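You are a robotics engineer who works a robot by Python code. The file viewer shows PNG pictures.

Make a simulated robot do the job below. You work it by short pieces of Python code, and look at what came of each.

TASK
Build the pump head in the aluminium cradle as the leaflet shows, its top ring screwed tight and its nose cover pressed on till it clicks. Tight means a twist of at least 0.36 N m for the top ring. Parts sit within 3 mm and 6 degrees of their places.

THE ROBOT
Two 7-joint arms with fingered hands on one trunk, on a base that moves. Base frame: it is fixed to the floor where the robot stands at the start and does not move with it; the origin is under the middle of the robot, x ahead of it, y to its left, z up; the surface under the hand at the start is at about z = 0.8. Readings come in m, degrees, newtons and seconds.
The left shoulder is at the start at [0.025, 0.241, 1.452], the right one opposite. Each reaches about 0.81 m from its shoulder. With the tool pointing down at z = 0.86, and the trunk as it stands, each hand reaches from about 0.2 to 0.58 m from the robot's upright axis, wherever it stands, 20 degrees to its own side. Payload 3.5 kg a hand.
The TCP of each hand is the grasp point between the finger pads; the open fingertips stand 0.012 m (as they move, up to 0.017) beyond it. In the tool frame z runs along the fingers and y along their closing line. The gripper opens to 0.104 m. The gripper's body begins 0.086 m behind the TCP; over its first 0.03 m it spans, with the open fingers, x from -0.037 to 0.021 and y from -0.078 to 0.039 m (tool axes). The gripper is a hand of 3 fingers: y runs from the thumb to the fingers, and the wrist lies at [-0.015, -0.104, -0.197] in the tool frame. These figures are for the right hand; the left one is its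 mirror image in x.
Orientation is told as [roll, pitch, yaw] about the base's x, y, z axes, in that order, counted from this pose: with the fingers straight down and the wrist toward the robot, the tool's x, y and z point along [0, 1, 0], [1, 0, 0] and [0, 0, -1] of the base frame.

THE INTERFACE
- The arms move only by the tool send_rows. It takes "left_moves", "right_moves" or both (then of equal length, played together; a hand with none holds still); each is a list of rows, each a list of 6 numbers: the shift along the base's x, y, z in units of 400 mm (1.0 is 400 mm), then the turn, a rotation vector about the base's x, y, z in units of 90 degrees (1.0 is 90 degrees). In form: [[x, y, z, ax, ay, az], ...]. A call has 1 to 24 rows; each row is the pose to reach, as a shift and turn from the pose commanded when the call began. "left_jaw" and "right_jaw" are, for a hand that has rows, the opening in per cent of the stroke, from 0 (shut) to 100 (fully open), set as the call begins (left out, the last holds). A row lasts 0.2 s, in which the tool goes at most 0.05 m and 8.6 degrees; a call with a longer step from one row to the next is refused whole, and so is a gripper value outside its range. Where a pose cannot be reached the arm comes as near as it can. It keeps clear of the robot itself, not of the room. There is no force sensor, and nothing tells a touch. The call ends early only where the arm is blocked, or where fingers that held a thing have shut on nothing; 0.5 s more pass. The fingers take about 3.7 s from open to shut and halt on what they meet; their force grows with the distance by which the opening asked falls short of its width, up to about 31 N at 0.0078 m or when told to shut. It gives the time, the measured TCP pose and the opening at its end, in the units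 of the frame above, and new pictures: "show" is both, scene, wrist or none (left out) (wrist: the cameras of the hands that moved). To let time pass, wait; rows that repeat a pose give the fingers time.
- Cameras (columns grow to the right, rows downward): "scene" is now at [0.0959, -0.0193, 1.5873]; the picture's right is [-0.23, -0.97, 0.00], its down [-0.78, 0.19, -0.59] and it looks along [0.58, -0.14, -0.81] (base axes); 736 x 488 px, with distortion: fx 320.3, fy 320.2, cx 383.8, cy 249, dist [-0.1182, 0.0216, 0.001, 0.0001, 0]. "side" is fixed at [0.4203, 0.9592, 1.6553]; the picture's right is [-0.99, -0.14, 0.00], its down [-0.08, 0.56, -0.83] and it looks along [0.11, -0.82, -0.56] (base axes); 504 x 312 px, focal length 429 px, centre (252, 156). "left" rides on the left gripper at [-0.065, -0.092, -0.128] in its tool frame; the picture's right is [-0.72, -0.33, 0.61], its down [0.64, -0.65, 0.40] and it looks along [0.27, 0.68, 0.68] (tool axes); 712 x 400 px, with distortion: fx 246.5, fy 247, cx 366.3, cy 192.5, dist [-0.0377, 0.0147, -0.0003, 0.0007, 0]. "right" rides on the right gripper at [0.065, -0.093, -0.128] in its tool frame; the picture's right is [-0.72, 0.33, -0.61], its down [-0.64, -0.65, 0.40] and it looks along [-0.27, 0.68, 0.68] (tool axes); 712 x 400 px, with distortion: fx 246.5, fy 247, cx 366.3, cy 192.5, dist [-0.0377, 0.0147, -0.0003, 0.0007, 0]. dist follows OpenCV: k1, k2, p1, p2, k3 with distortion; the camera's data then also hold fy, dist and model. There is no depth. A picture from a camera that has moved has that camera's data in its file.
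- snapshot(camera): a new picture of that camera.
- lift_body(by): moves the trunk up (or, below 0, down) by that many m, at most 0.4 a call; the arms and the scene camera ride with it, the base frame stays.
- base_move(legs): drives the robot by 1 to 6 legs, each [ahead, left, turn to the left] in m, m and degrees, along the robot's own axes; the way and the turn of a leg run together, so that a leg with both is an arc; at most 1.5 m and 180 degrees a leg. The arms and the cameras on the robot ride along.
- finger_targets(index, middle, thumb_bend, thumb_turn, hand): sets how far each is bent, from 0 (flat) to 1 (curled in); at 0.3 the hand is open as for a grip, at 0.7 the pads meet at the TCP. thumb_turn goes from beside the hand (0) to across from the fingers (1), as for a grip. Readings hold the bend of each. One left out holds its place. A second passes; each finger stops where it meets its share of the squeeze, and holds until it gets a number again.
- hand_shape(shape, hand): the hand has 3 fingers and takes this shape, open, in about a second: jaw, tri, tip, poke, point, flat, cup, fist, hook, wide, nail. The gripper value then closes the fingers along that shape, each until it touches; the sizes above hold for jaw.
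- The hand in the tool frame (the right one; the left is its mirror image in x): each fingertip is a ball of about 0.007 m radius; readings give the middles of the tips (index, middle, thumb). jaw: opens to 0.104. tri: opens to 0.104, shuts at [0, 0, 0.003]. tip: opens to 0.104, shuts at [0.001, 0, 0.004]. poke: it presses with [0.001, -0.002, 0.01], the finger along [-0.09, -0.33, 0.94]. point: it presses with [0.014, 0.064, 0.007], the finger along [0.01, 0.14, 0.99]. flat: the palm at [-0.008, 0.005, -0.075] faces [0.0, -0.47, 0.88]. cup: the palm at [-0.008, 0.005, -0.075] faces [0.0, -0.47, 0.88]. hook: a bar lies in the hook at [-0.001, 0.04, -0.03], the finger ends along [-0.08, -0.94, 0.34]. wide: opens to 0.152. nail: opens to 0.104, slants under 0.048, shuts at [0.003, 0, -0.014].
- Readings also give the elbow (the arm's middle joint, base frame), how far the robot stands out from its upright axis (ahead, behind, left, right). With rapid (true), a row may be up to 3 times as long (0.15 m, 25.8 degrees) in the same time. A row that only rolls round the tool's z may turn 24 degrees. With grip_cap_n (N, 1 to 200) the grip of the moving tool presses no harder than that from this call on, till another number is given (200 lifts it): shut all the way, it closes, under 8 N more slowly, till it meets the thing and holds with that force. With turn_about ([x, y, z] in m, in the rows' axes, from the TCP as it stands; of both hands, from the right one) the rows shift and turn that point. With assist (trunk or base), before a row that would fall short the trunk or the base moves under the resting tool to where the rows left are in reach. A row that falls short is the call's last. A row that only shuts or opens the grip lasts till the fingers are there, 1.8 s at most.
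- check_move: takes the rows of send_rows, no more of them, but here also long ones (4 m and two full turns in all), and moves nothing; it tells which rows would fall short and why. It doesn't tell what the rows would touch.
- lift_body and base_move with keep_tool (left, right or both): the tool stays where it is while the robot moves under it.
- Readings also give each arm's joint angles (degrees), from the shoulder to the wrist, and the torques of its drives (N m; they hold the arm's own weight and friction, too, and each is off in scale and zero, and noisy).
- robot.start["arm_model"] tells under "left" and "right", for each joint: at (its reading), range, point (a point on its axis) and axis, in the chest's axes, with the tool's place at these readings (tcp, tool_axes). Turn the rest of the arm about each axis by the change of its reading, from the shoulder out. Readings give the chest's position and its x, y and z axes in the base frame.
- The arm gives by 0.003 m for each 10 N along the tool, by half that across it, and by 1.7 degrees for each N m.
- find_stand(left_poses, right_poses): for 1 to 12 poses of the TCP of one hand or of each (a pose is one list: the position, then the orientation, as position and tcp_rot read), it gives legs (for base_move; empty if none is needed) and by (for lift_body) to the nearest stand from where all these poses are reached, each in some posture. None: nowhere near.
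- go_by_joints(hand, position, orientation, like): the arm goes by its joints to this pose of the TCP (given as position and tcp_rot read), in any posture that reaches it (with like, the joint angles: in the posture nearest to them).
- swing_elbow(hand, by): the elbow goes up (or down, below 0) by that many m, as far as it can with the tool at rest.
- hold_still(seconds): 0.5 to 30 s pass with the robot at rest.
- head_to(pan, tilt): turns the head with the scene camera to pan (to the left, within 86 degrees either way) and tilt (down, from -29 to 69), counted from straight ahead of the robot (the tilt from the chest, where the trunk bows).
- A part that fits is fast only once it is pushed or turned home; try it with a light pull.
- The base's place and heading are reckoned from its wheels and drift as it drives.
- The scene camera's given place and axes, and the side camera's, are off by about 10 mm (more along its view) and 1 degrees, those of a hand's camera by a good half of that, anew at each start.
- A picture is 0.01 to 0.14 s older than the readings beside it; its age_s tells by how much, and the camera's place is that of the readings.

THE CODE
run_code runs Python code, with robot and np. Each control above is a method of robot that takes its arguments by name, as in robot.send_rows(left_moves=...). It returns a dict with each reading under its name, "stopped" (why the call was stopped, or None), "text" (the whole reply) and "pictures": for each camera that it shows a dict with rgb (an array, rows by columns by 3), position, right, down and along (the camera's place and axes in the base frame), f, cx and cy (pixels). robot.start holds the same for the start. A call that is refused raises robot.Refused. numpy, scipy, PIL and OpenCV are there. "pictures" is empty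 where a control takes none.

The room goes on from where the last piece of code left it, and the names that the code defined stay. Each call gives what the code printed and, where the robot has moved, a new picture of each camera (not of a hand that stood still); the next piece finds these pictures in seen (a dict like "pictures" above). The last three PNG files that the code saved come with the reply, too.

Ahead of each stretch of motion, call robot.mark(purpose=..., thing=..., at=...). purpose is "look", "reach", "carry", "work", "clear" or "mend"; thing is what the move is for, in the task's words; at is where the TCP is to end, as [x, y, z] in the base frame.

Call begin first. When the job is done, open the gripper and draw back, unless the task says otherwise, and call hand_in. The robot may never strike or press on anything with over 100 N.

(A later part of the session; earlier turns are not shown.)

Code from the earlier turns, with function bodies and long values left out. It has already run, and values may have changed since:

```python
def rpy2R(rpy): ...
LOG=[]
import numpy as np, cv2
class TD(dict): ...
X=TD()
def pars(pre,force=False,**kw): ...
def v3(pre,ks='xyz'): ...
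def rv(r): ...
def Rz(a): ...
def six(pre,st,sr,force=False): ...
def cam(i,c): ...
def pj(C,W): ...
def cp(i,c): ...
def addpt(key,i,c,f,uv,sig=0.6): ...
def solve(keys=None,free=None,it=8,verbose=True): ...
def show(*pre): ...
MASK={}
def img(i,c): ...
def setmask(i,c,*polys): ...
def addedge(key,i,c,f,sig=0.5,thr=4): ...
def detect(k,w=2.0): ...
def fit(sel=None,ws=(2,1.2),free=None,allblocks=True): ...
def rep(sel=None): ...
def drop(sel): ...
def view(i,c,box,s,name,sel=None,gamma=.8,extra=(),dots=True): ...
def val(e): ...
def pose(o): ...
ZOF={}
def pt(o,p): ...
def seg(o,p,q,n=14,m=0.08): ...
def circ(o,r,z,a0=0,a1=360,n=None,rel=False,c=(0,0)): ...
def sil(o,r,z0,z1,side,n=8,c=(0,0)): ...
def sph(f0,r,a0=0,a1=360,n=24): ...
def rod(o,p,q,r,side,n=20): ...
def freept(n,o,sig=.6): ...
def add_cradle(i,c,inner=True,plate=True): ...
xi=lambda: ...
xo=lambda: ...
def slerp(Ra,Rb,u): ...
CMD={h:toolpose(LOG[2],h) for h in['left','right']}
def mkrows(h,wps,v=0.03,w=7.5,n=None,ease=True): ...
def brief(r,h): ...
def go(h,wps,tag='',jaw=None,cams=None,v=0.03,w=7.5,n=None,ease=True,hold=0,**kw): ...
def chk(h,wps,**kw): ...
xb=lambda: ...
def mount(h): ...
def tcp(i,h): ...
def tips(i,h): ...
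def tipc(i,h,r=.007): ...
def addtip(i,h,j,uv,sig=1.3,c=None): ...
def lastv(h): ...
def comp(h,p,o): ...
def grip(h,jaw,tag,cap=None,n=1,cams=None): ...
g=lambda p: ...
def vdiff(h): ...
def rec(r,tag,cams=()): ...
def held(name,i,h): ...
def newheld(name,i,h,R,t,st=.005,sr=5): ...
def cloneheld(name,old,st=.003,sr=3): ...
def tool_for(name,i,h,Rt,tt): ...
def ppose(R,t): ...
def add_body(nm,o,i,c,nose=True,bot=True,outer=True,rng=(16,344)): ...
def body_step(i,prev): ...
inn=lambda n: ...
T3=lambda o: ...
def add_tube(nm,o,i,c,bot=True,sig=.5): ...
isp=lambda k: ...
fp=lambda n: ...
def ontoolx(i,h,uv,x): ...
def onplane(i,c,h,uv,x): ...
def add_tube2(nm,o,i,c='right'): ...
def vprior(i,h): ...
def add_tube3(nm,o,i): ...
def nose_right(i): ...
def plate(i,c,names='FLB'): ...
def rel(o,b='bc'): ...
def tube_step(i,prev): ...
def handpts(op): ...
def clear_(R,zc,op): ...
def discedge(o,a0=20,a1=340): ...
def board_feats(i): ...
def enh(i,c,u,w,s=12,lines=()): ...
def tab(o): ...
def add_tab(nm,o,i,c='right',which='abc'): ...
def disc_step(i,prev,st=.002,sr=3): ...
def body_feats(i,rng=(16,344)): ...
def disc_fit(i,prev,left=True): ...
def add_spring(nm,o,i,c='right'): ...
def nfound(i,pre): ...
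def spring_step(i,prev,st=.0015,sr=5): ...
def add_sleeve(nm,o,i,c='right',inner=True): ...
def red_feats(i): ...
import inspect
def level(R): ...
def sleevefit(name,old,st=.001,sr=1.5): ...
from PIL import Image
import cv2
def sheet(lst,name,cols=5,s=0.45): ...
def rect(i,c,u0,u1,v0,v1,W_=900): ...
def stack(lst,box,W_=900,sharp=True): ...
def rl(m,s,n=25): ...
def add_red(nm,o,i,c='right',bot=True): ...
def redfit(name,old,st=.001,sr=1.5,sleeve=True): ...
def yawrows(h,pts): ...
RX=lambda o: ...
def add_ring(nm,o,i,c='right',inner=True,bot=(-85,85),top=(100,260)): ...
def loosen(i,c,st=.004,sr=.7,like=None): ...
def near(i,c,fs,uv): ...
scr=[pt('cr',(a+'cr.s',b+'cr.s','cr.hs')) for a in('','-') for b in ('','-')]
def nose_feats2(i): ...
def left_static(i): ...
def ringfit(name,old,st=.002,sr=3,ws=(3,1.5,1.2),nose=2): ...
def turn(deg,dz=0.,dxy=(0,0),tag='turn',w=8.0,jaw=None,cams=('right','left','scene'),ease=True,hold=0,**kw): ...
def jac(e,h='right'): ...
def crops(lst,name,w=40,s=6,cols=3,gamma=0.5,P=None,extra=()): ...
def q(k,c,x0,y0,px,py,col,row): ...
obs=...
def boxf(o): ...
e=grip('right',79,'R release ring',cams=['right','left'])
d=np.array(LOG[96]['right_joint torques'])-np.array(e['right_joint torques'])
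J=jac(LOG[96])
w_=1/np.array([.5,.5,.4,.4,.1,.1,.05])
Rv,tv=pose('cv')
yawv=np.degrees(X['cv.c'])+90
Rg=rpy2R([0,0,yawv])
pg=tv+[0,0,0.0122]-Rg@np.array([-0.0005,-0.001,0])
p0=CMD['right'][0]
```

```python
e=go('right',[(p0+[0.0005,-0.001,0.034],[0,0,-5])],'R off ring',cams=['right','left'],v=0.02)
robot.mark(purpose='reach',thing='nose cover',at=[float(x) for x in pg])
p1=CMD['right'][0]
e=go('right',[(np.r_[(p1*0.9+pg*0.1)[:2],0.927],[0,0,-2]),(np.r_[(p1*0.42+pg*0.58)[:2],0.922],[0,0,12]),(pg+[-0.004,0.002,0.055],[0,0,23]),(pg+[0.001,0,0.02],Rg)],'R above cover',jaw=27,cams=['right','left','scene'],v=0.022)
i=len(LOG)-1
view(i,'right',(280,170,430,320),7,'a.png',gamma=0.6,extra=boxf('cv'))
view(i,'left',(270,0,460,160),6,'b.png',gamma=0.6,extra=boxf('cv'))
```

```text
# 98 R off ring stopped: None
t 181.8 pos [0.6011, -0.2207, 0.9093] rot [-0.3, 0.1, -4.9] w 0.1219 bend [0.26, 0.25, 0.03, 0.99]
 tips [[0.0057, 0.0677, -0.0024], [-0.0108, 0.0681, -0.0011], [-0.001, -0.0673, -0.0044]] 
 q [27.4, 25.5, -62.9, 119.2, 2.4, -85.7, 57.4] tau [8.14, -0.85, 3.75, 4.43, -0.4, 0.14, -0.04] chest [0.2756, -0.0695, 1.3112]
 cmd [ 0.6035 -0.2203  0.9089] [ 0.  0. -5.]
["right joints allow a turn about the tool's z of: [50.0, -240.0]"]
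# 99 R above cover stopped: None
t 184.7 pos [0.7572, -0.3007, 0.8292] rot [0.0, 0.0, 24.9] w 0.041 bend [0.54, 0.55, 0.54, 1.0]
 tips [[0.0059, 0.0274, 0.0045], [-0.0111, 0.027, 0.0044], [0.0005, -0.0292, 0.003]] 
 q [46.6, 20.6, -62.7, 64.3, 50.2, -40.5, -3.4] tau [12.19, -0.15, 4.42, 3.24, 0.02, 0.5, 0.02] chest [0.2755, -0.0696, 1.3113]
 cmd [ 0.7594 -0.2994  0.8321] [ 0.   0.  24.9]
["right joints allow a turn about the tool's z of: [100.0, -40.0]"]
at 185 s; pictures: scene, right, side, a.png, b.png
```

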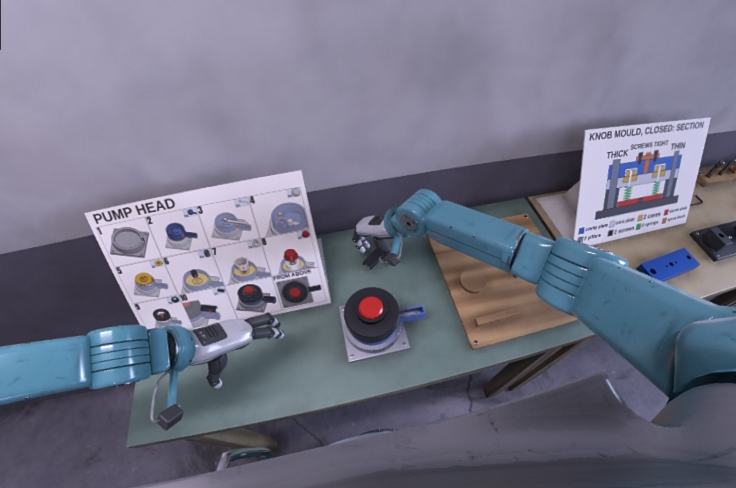

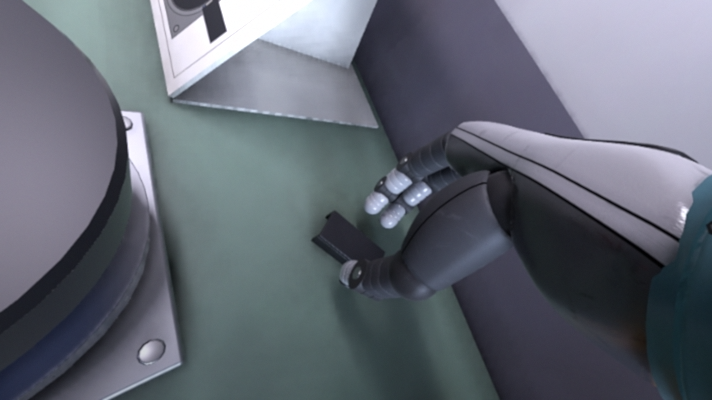

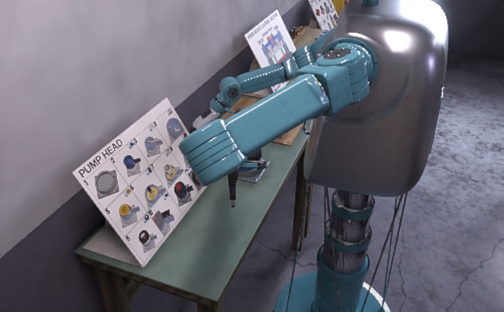

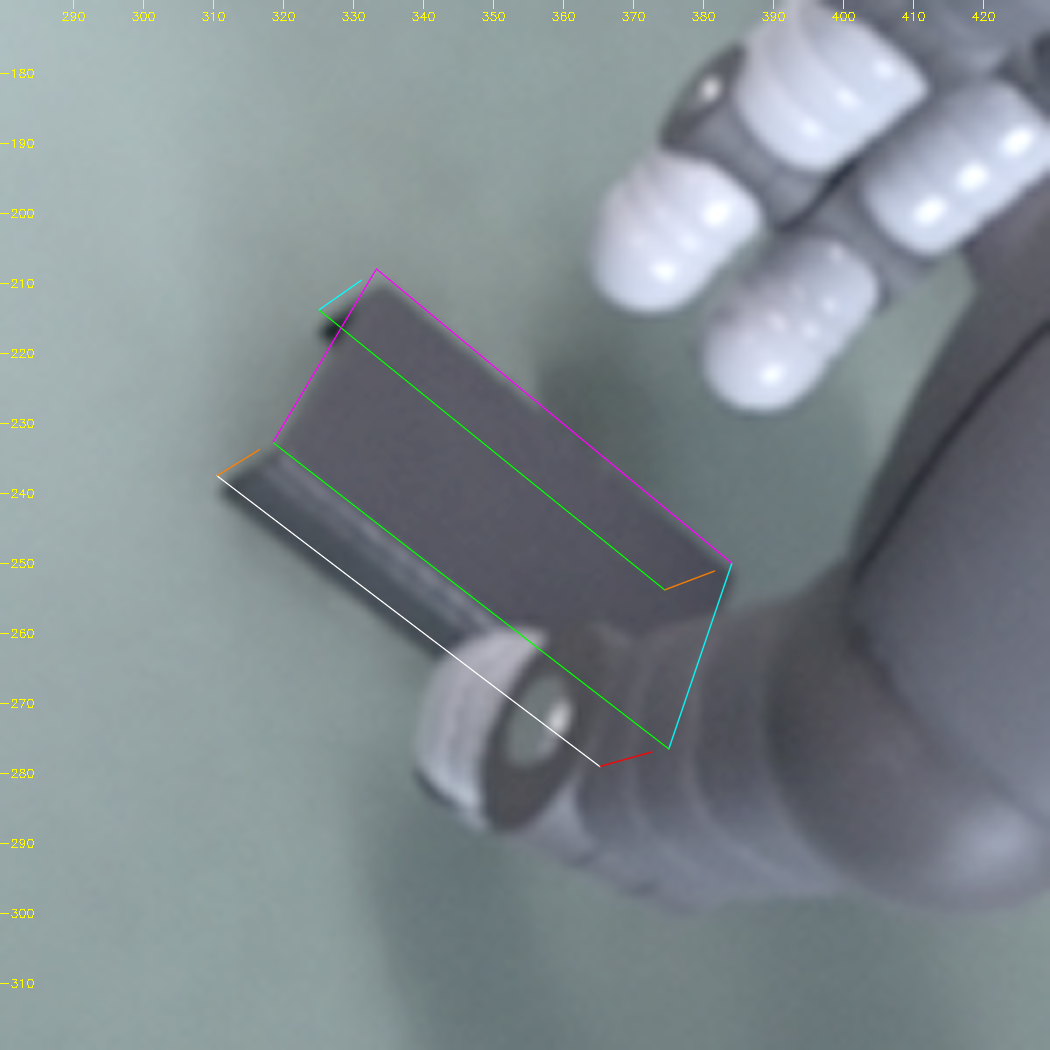

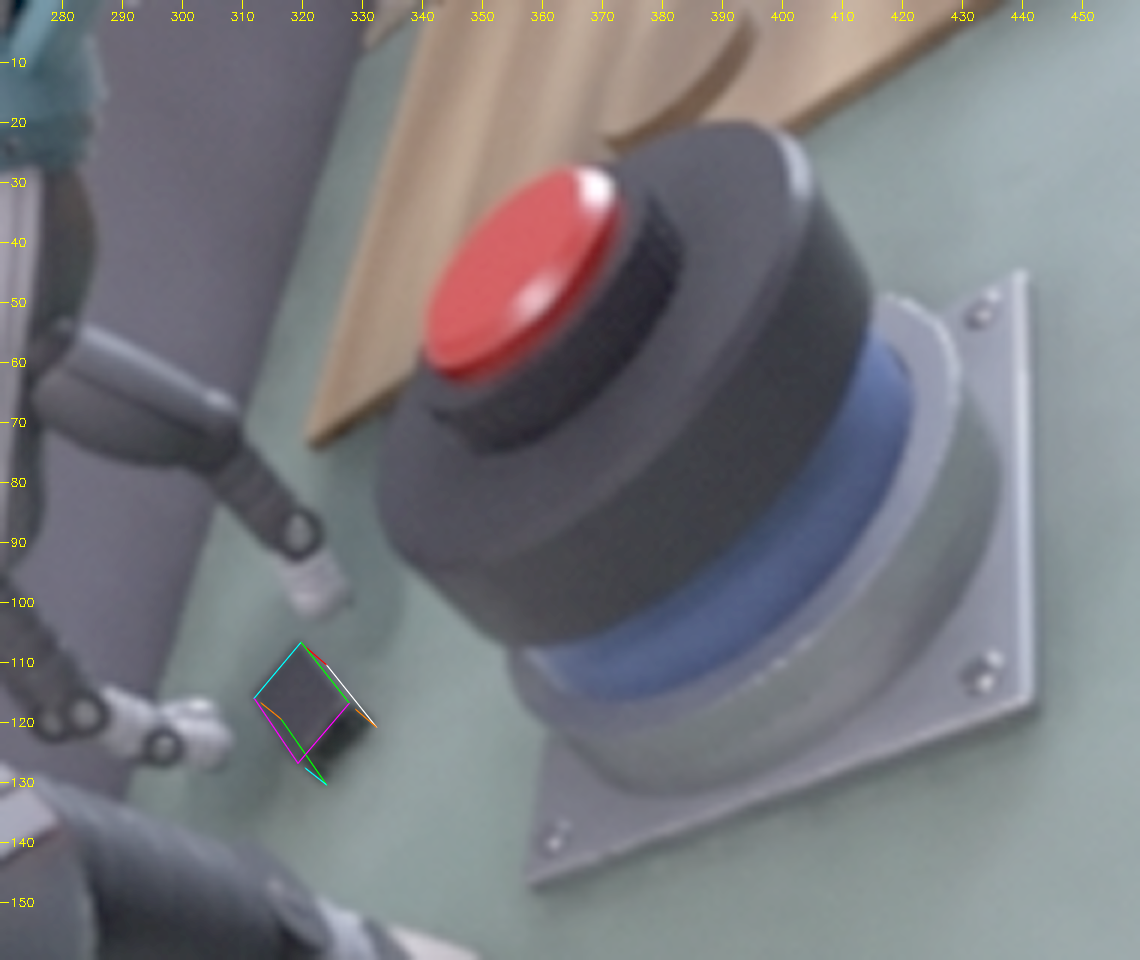

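```python
i=99
mC1=[(712,165),(600,135),(470,115),(440,130),(392,160),(370,187),(361,205),(368,217),(378,218),(380,230),(395,231),(410,225),(402,246),(392,252),(370,257),(345,256),(336,275),(338,290),(372,306),(420,306),(445,292),(508,250),(540,315),(650,400),(712,400)]
setmask(i,'right',mC1)
def add_cover(nm,o,i,c='right'):
    addedge(nm+'.ft',i,c,seg(o,(-.025,'V.wt','V.h'),(.025,'V.wt','V.h'),20,0))
    addedge(nm+'.nb',i,c,seg(o,(-.025,'-V.w',0),(.025,'-V.w',0),20,0))
    addedge(nm+'.e0',i,c,seg(o,('-V.L',-.009,'V.h'),('-V.L',.001,'V.h'),8,0))
    addedge(nm+'.e1',i,c,seg(o,('V.L',-.009,'V.h'),('V.L',.010,'V.h'),12,0))
    addedge(nm+'.v0',i,c,seg(o,('-V.L','-V.w',0.002),('-V.L','-V.w',0.008),5,0),sig=1)
    addedge(nm+'.v1',i,c,seg(o,('-V.L','V.w',0.001),('-V.L','V.w',0.009),6,0))
add_cover('cv','cv',i)
addpt('scr',i,'right',near(i,'right',scr,np.array([151.5,351.5])),(151.5,351.5),sig=1)
fit(lambda k:k[0]==i,ws=(4,2,1.2))
show('cv','V','T','v99right')
p,R=tcp(i,'right');print(np.round(R.T@(pose('cv')[1]-p)*1000,1),p)
view(i,'right',(280,170,430,320),7,'a.png',gamma=0.6)
print(np.round(tipc(i,'right'),4))
```

```text
[151.5 351.5] 0 6.2
n 15232 params 1117 med|r| 0.25
n 15233 params 1117 med|r| 0.25
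n 15233 params 1117 med|r| 0.25
cv x=756.85(0.42) y=-300.60(0.25) c=-65.44(0.28)
V L=26.54(0.16) w=11.80(0.24) h=11.84(0.45) wt=12.88(0.39)
T z=799.90(0.40)
v99right x=-0.44(0.33) y=1.28(0.28) z=-0.17(0.41) a=-0.01(0.06) b=-0.02(0.06) c=0.03(0.06)
[ 0.4 -1.2 30.2] [ 0.7581 -0.3005  0.8301]
Traceback (most recent call last):
  File "code134", line 17, in <module>
    print(np.round(tipc(i,'right'),4))
          ~~~~~~~~^^^^^^^^^^^^^^^^^^^
TypeError: unsupported operand type(s) for *: 'function' and 'float'
at 185 s; pictures: a.png
```

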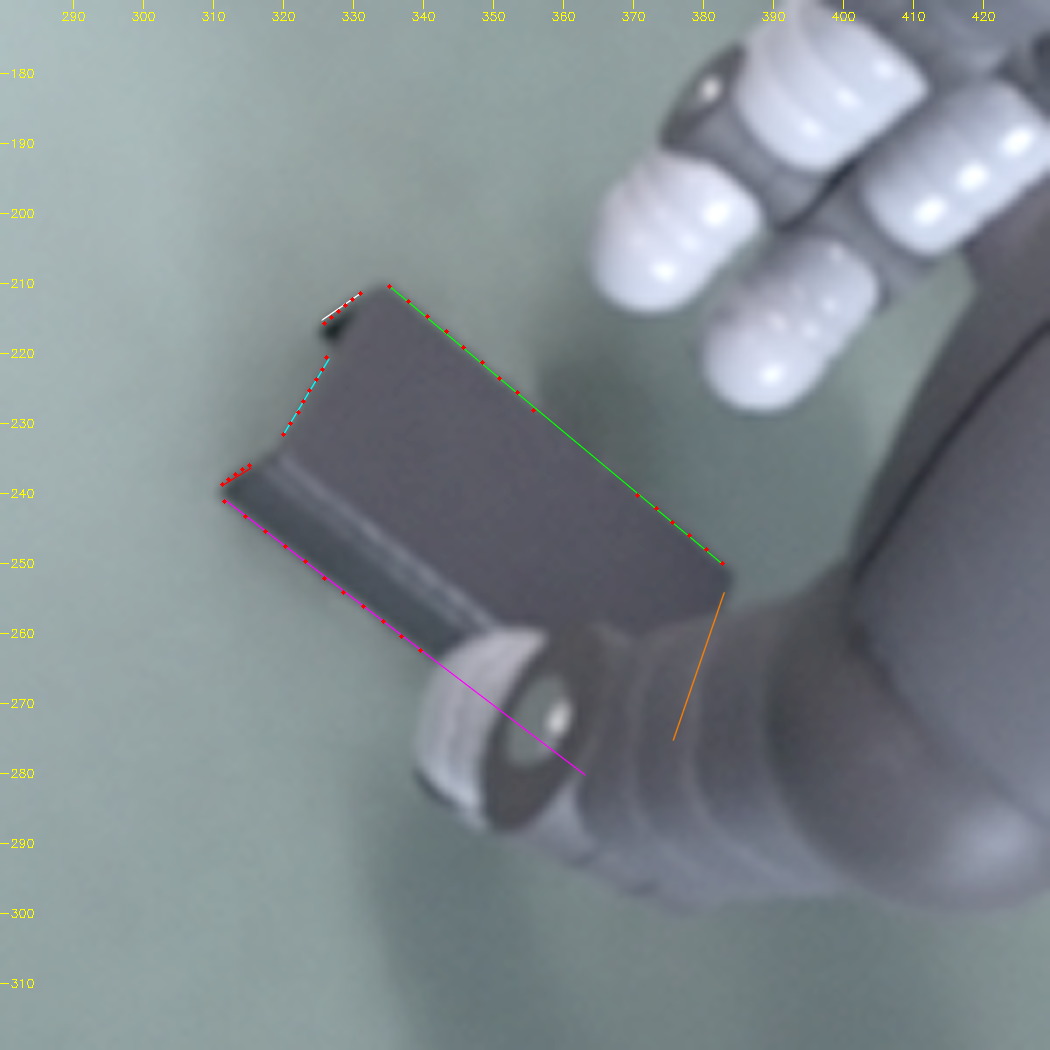

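```python
drop(lambda k:k[2]=='scr')
for k,c in [(80,'right'),(86,'right'),(81,'right'),(82,'right'),(90,'right'),(10,'left'),(11,'left'),(9,'left'),(14,'right')]:
    m=MASK.pop((k,c),None) if False else None
    add_cover('cv','cv',k,c)
    addedge('cv.v2',k,c,seg('cv',('V.L','-V.w',0.001),('V.L','-V.w',0.009),6,0))
    drop(lambda kk:kk==(k,c,'cv.v0') or kk==(k,c,'cv.e0'))
drop(lambda k:k[2] in('cvp3','cvp4'))
fit(lambda k:k[2].startswith('cv.'),ws=(2,1.2,1.2))
show('cv','V','T','v99right');rep(lambda k:k[2].startswith('cv.'))
p,R=tcp(i,'right');print(np.round(R.T@(pose('cv')[1]-p)*1000,1),p)
view(82,'right',(305,92,361,140),16,'a.png',gamma=0.6,extra=[seg('cv',('-V.L',s+'B.nw',0),('-V.L',s+'B.nw',0.009),4,0) for s in ('','-')])
view(80,'right',(410,308,480,380),12,'b.png',gamma=0.6)
```

```text
n 15758 params 1123 med|r| 0.24
n 15756 params 1123 med|r| 0.24
n 15753 params 1123 med|r| 0.24
cv x=756.77(0.33) y=-300.37(0.18) c=-65.65(0.15)
V L=26.67(0.09) w=12.21(0.12) h=12.03(0.15) wt=12.53(0.16)
T z=800.24(0.37)
v99right x=-0.56(0.33) y=1.47(0.26) z=-0.14(0.40) a=-0.00(0.06) b=-0.01(0.06) c=0.03(0.06)
(99, 'right', 'cv.ft') 15 mean -0.08 rms 0.18
(99, 'right', 'cv.nb') 11 mean 0.08 rms 0.12
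(99, 'right', 'cv.e0') 8 mean 0.12 rms 0.26
(99, 'right', 'cv.v0') 5 mean 0.29 rms 0.35
(99, 'right', 'cv.v1') 6 mean -0.58 rms 0.61
(80, 'right', 'cv.ft') 20 mean -0.04 rms 0.10
(80, 'right', 'cv.nb') 20 mean 0.01 rms 0.05
(80, 'right', 'cv.e1') 12 mean -0.00 rms 0.07
(80, 'right', 'cv.v1') 6 mean -0.10 rms 0.14
(80, 'right', 'cv.v2') 6 mean 0.06 rms 0.07
(86, 'right', 'cv.ft') 14 mean -0.01 rms 0.06
(86, 'right', 'cv.nb') 11 mean 0.03 rms 0.06
(86, 'right', 'cv.v1') 6 mean 0.04 rms 0.06
(81, 'right', 'cv.ft') 20 mean 0.04 rms 0.09
(81, 'right', 'cv.nb') 20 mean -0.15 rms 0.31
(81, 'right', 'cv.e1') 12 mean 0.01 rms 0.06
(81, 'right', 'cv.v1') 6 mean 0.17 rms 0.17
(81, 'right', 'cv.v2') 5 mean 0.19 rms 0.52
(82, 'right', 'cv.ft') 20 mean 0.03 rms 0.06
(82, 'right', 'cv.nb') 20 mean -0.06 rms 0.29
(82, 'right', 'cv.e1') 12 mean 0.04 rms 0.08
(82, 'right', 'cv.v1') 6 mean 0.04 rms 0.07
(82, 'right', 'cv.v2') 4 mean 0.19 rms 0.72
(90, 'right', 'cv.ft') 20 mean 0.09 rms 0.12
(90, 'right', 'cv.nb') 20 mean -0.16 rms 0.55
(90, 'right', 'cv.e1') 12 mean -0.01 rms 0.05
(90, 'right', 'cv.v1') 6 mean 0.13 rms 0.13
(90, 'right', 'cv.v2') 4 mean 0.10 rms 0.79
(10, 'left', 'cv.ft') 20 mean -0.03 rms 0.09
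(10, 'left', 'cv.nb') 20 mean -0.07 rms 0.12
(10, 'left', 'cv.e1') 12 mean -0.07 rms 0.08
(10, 'left', 'cv.v1') 6 mean 0.06 rms 0.10
(10, 'left', 'cv.v2') 6 mean -0.01 rms 0.09
(11, 'left', 'cv.ft') 20 mean 0.00 rms 0.08
(11, 'left', 'cv.nb') 20 mean -0.03 rms 0.11
(11, 'left', 'cv.e1') 12 mean -0.10 rms 0.12
(11, 'left', 'cv.v1') 6 mean 0.13 rms 0.14
(11, 'left', 'cv.v2') 6 mean -0.03 rms 0.07
(9, 'left', 'cv.ft') 20 mean -0.01 rms 0.09
(9, 'left', 'cv.nb') 20 mean -0.02 rms 0.09
(9, 'left', 'cv.e1') 12 mean -0.02 rms 0.08
(9, 'left', 'cv.v1') 6 mean 0.03 rms 0.11
(9, 'left', 'cv.v2') 6 mean 0.06 rms 0.08
(14, 'right', 'cv.ft') 20 mean 0.10 rms 0.12
(14, 'right', 'cv.nb') 20 mean 0.10 rms 0.11
(14, 'right', 'cv.e1') 12 mean 0.18 rms 0.20
(14, 'right', 'cv.v1') 6 mean 0.09 rms 0.11
(14, 'right', 'cv.v2') 6 mean 0.33 rms 0.34
[ 0.4 -1.2 29.9] [ 0.758  -0.3003  0.8302]
at 185 s; pictures: a.png, b.png
```

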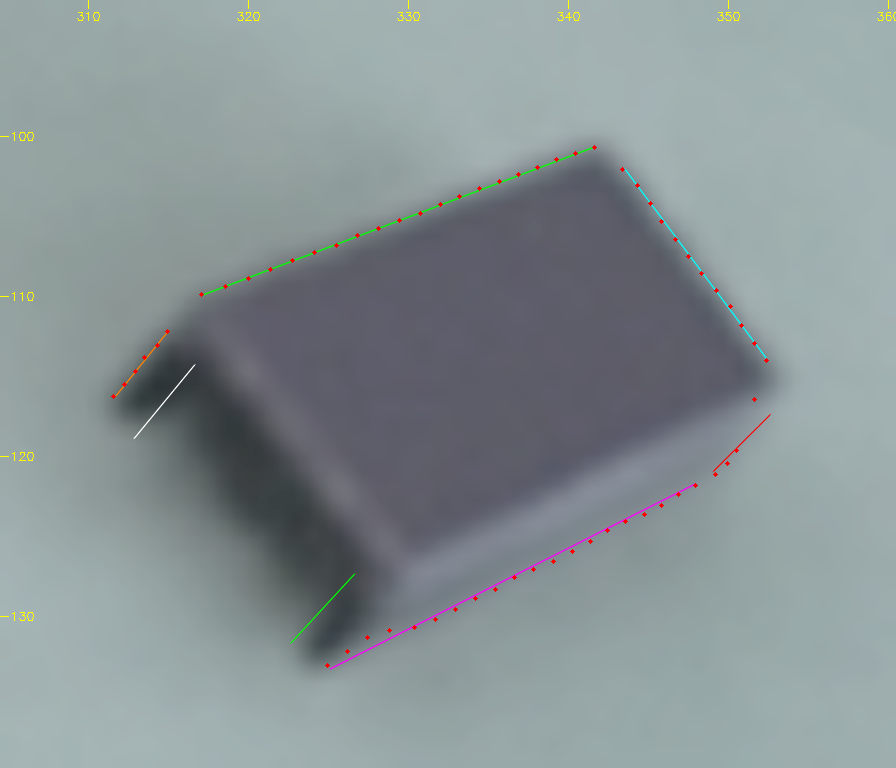

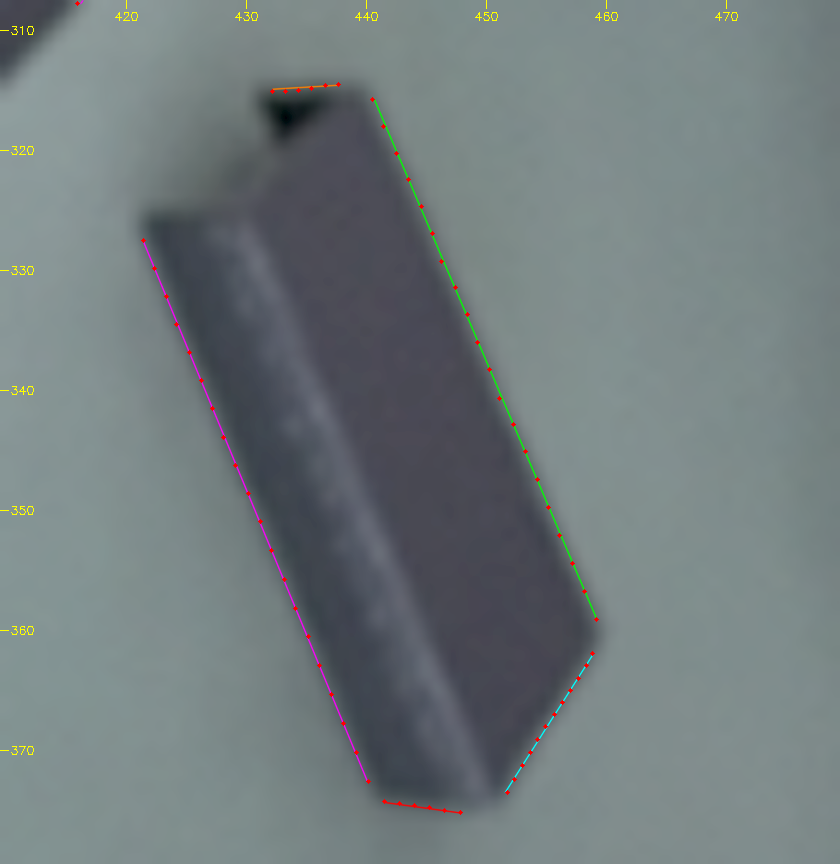

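```python
pc,Rc=CMD['right']
e=go('right',[(pc+[-0.0003,0.0005,-0.0175],[0,0,24.4])],'R at cover',cams=['right','left'],v=0.008)
i=len(LOG)-1;setmask(i,'right',mC1);add_cover('cv','cv',i)
fit(lambda k:k[0]==i,ws=(4,2,1.2))
p,R=tcp(i,'right');print(np.round(R.T@(pose('cv')[1]-p)*1000,1),p)
view(i,'right',(280,170,430,320),7,'a.png',gamma=0.6)
view(i,'left',(270,70,370,160),10,'b.png',gamma=0.6)
```

```text
# 100 R at cover stopped: None
t 185.8 pos [0.7577, -0.2996, 0.8139] rot [0.0, 0.2, 24.3] w 0.041 bend [0.54, 0.55, 0.54, 1.0]
 tips [[0.0059, 0.0274, 0.0045], [-0.0111, 0.027, 0.0044], [0.0005, -0.0292, 0.003]] 
 q [45.9, 18.6, -62.8, 59.9, 50.4, -37.9, -5.0] tau [12.45, -0.14, 4.2, 3.25, 0.1, 0.5, -0.04] chest [0.2756, -0.0695, 1.3113]
 cmd [ 0.7591 -0.2989  0.8146] [ 0.   0.  24.4]
["right joints allow a turn about the tool's z of: [100.0, -30.0]"]
n 15800 params 1129 med|r| 0.24
n 15799 params 1129 med|r| 0.24
n 15799 params 1129 med|r| 0.24
[-0.2 -1.6 12.8] [ 0.7581 -0.2996  0.813 ]
at 186 s; pictures: scene, right, side, a.png, b.png
```

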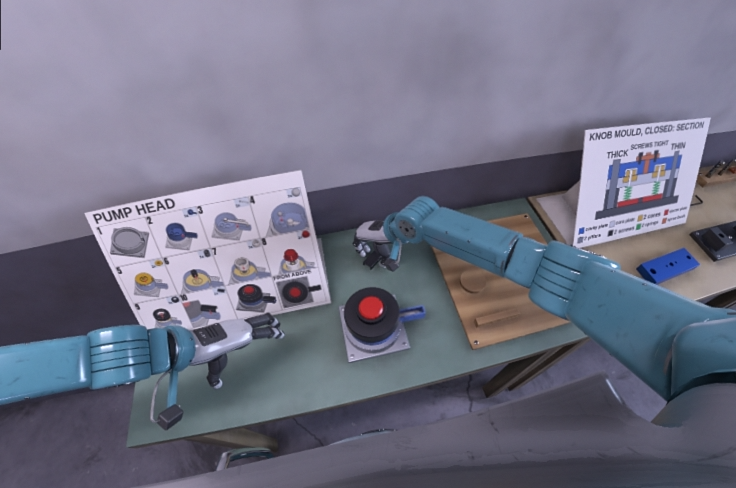

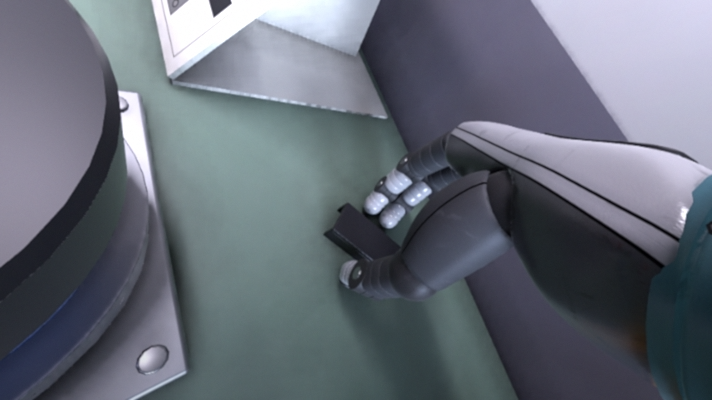

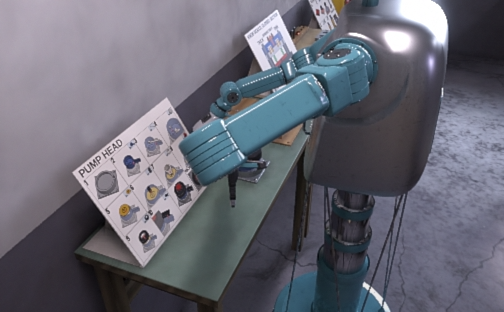

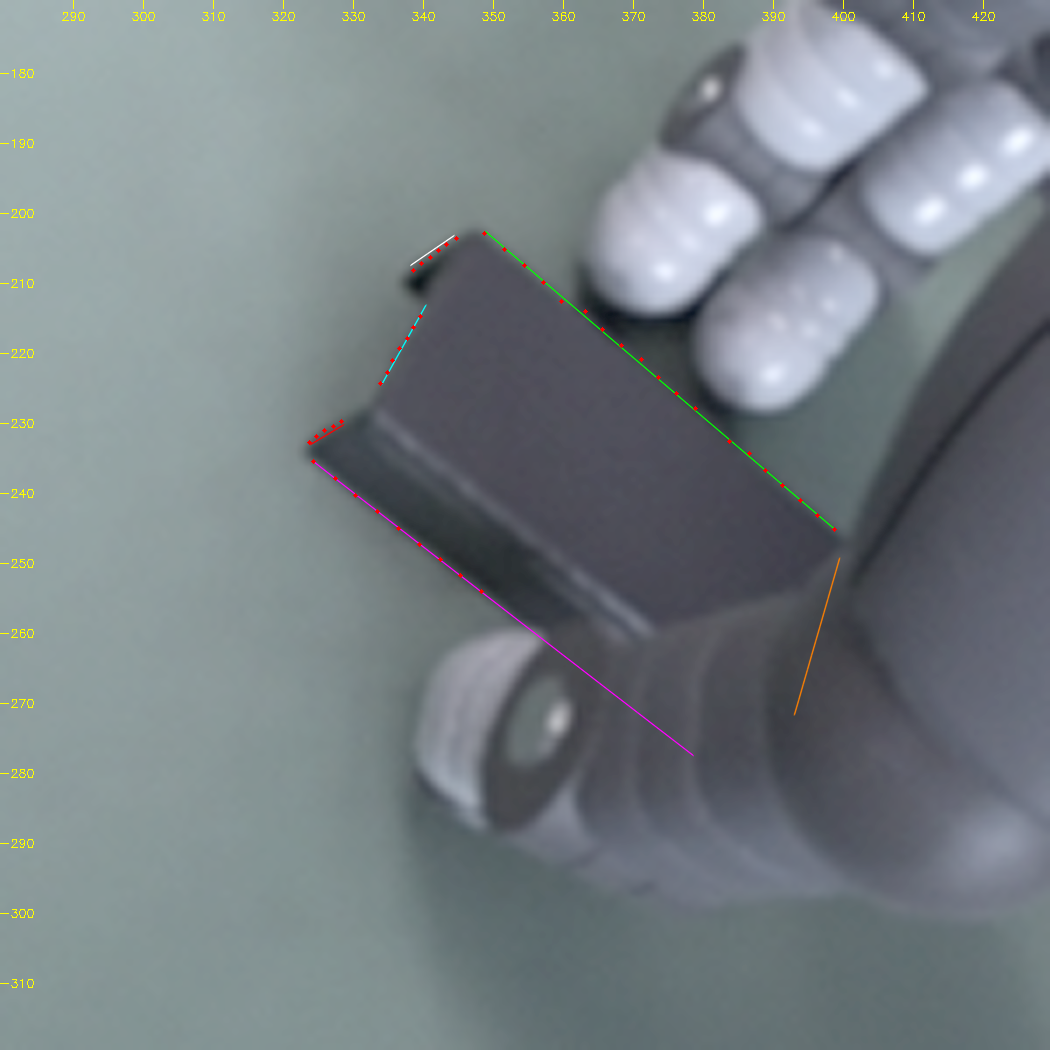

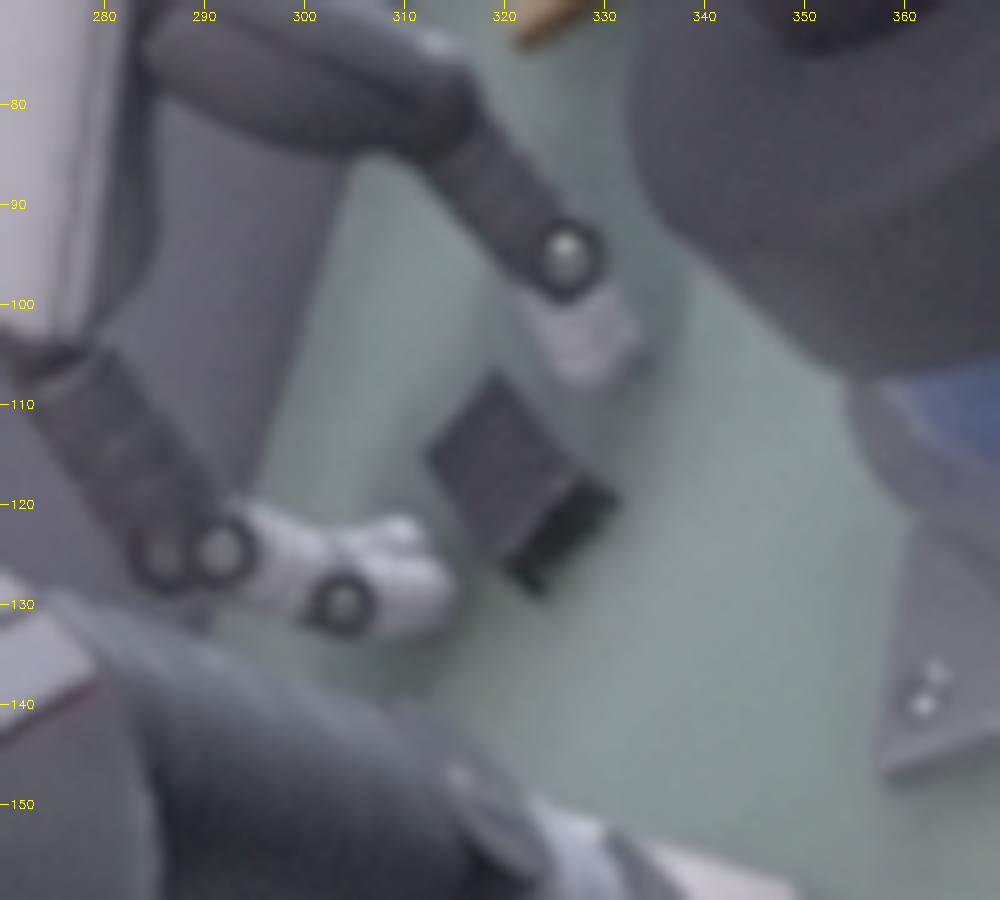

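```python
pc,Rc=CMD['right']
e=go('right',[(pc+[0,0,-0.0008],None)],'R grip cover',jaw=0,cams=['right','left'],n=1,ease=False,hold=3,grip_cap_n=9)
i=len(LOG)-1
view(i,'right',(280,170,430,320),7,'a.png',gamma=0.6,extra=boxf('cv'))
view(i,'left',(270,70,370,160),10,'b.png',gamma=0.6,extra=boxf('cv'))
```

```text
# 101 R grip cover stopped: None
t 187.8 pos [0.7579, -0.2992, 0.8132] rot [0.0, 0.1, 24.3] w 0.0189 bend [0.63, 0.63, 0.62, 1.0]
 tips [[0.0063, 0.0156, 0.004], [-0.0109, 0.016, 0.0036], [-0.0003, -0.0197, 0.0026]] 
 q [46.0, 18.4, -62.8, 59.4, 50.7, -37.7, -5.4] tau [12.58, 0.41, 4.17, 3.18, 0.04, 0.33, 0.0] chest [0.2755, -0.0695, 1.3113]
 cmd [ 0.7591 -0.2989  0.8138] [ 0.   0.  24.4]
["right joints allow a turn about the tool's z of: [100.0, -30.0]"]
at 188 s; pictures: scene, right, side, a.png, b.png
```

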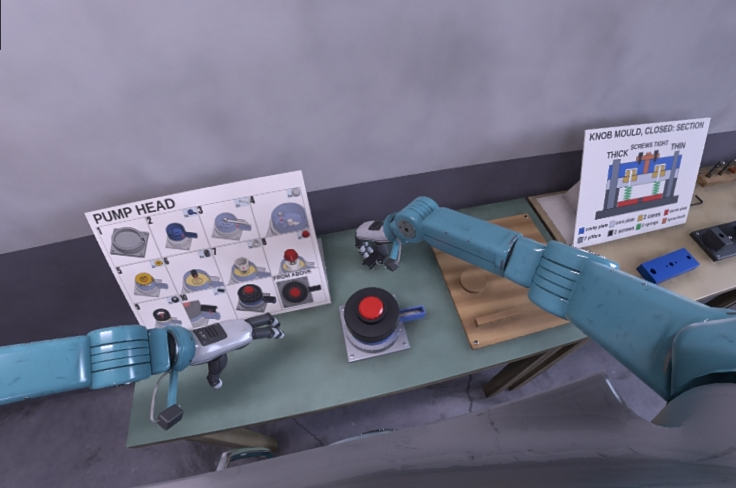

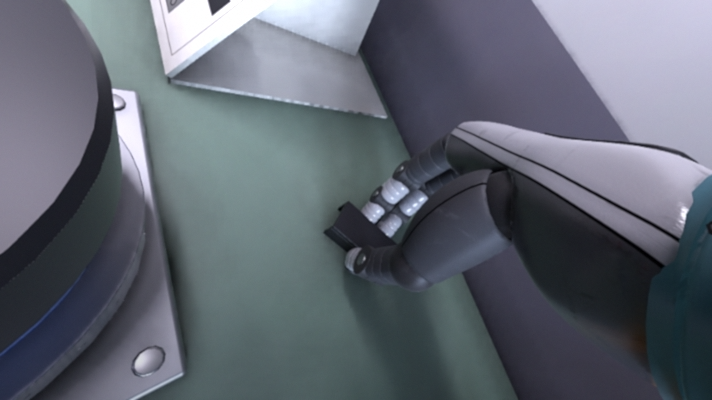

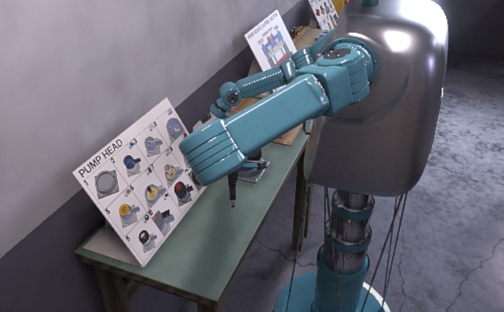

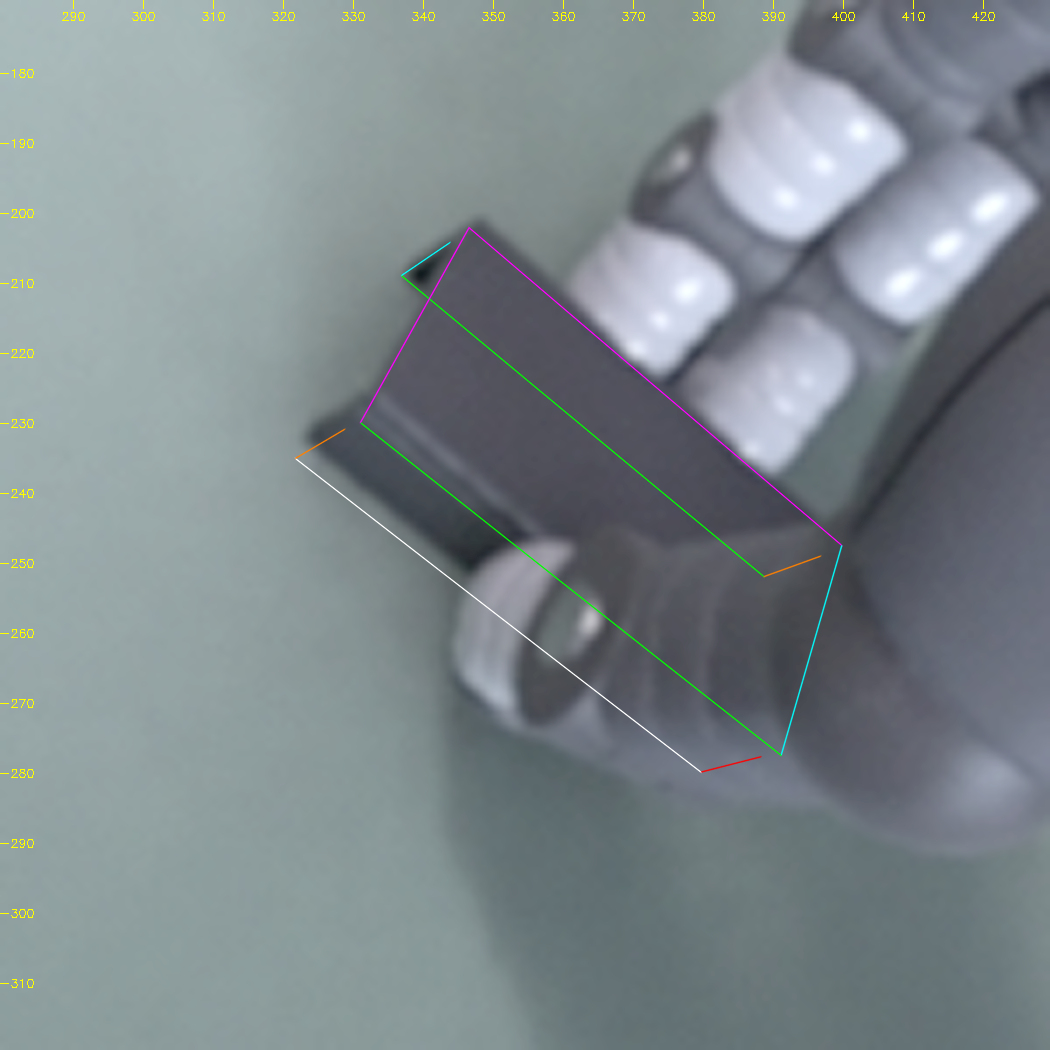

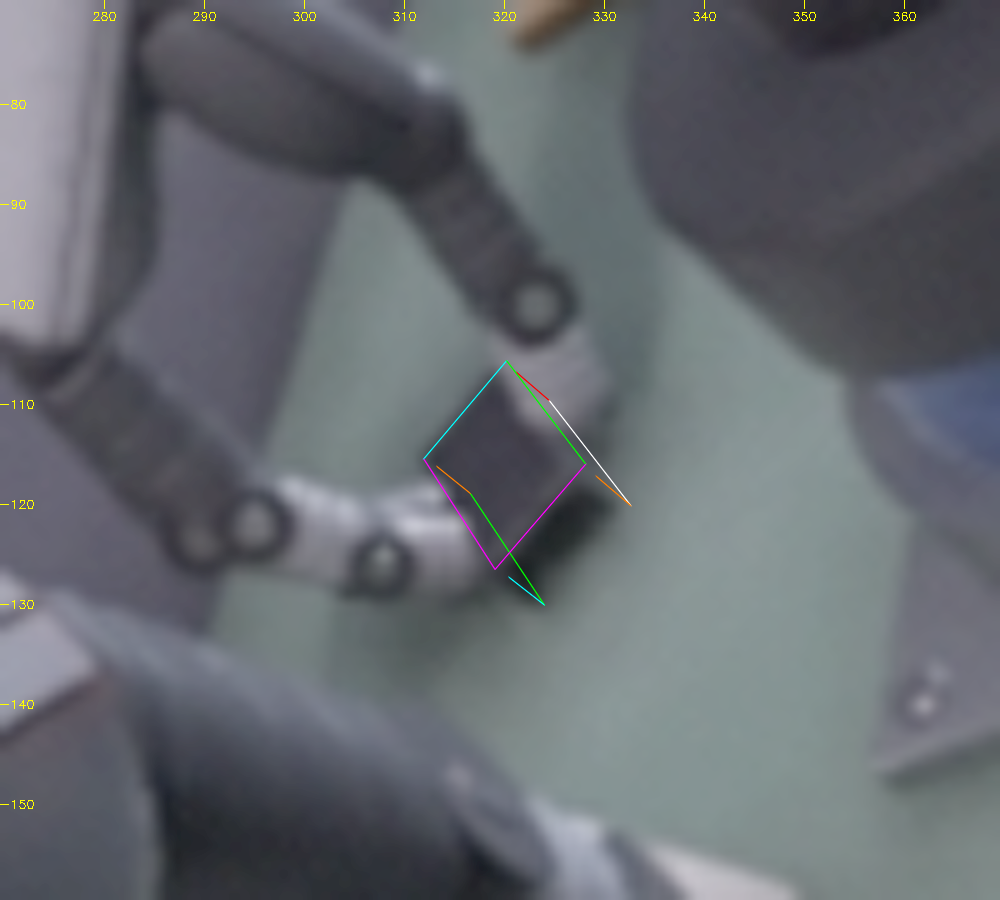

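```python
i=101
mC2=[(712,165),(600,135),(470,115),(440,130),(392,165),(368,192),(358,211),(362,214),(376,224),(391,239),(397,241),(372,245),(364,242),(350,245),(341,260),(344,273),(372,287),(420,296),(445,285),(508,250),(540,315),(650,400),(712,400)]
setmask(i,'right',mC2)
pars('cw',x=(X['cv.x'],.002),y=(X['cv.y'],.002),c=(X['cv.c'],.05));ZOF['cw']='T.z'
def add_cover2(nm,o,i,c='right'):
    addedge(nm+'.ft',i,c,seg(o,(-.025,'V.wt','V.h'),(.025,'V.wt','V.h'),24,0))
    addedge(nm+'.nb',i,c,seg(o,(-.025,'-V.w',0),(-.005,'-V.w',0),12,0))
    addedge(nm+'.e0',i,c,seg(o,('-V.L',-.009,'V.h'),('-V.L',.001,'V.h'),8,0))
    addedge(nm+'.v0',i,c,seg(o,('-V.L','-V.wi',0.002),('-V.L','-V.wi',0.007),5,0))
    addedge(nm+'.v1',i,c,seg(o,('-V.L','V.wv',0.002),('-V.L','V.wv',0.009),6,0))
pars('V',wi=(0.0105,.002),wv=(0.012,.002))
for k in (99,100):
    drop(lambda kk:kk[0]==k and kk[2].startswith('cv.'));add_cover2('cv','cv',k)
mC2=[(712,165),(600,135),(470,115),(440,130),(392,165),(368,192),(364,203),(392,226),(402,240),(372,245),(364,242),(350,245),(341,260),(344,273),(372,287),(420,296),(445,285),(508,250),(540,315),(650,400),(712,400)]
setmask(i,'right',mC2)
add_cover2('cw','cw',101)
fit(lambda k:k[0] in(99,100,101),ws=(3,1.5,1.2));show('cv','cw','V')
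p,R=tcp(i,'right');Ro,to=pose('cw');print(np.round(R.T@(to-p)*1000,1),np.round(np.degrees(R.T@Ro),1))
newheld('hc101',101,'right',Ro,to,st=.0001,sr=.1)
robot.mark(purpose='carry',thing='nose cover',at=[0.581,-0.301,0.848])
p0=CMD['right'][0]
e=go('right',[(p0+[-0.001,0,0.015],None),(p0+[-0.012,-0.004,0.048],[0,0,19])],'R lift cover',cams=['right','left'],v=0.018)
i=102;setmask(i,'right',mC2);cloneheld('hc102','hc101',.0007,3);o=held('hc102',i,'right');add_cover2('hc',o,i)
fit(lambda k:k[0]==i,ws=(3,1.5,1.2))
p,R=tcp(i,'right');Ro,to=o();print(np.round(R.T@(to-p)*1000,1),np.round(np.degrees(R.T@Ro),1));show('hc102')
view(101,'right',(310,185,410,275),10,'a.png',gamma=0.6)
view(i,'right',(310,185,410,275),10,'b.png',gamma=0.6)
view(i,'left',(270,60,350,130),12,'c.png',gamma=0.6,extra=boxf(o))
```

```text
n 15859 params 1140 med|r| 0.24
n 15859 params 1140 med|r| 0.24
n 15859 params 1140 med|r| 0.24
cv x=756.73(0.32) y=-300.42(0.18) c=-65.59(0.13)
cw x=757.62(0.65) y=-299.41(0.55) c=-67.25(0.37)
V L=26.62(0.09) w=12.28(0.12) h=12.03(0.15) wt=12.44(0.16) wi=11.72(0.39) wv=10.34(0.45)
[ 0.3 -1.  13. ] [[-57.3  -1.6   0. ]
 [ -1.6  57.3  -0. ]
 [ -0.   -0.  -57.3]]
# 102 R lift cover stopped: None
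t 189.8 pos [0.7444, -0.3031, 0.8618] rot [0.0, 0.1, 19.3] w 0.0188 bend [0.63, 0.63, 0.62, 1.0]
 tips [[0.0063, 0.0156, 0.004], [-0.0109, 0.016, 0.0036], [-0.0003, -0.0197, 0.0026]] 
 q [45.4, 25.0, -61.6, 76.5, 40.7, -46.8, 11.9] tau [11.66, 0.25, 5.02, 3.35, -0.04, 0.46, -0.02] chest [0.2763, -0.0695, 1.3117]
 cmd [ 0.7471 -0.3029  0.8618] [ 0.  0. 19.]
["right joints allow a turn about the tool's z of: [110.0, -60.0]"]
n 15910 params 1152 med|r| 0.24
n 15910 params 1152 med|r| 0.24
n 15910 params 1152 med|r| 0.24
[ 0.3 -1.  13.2] [[-57.3  -1.5  -0.7]
 [ -1.5  57.3   0.8]
 [  0.7   0.8 -57.3]]
hc102 x=-0.11(0.22) y=0.09(0.21) z=0.02(0.66) a=-0.32(1.20) b=-1.02(1.13) c=0.24(0.54)
at 190 s; pictures: scene, right, side, a.png, b.png, c.png
```

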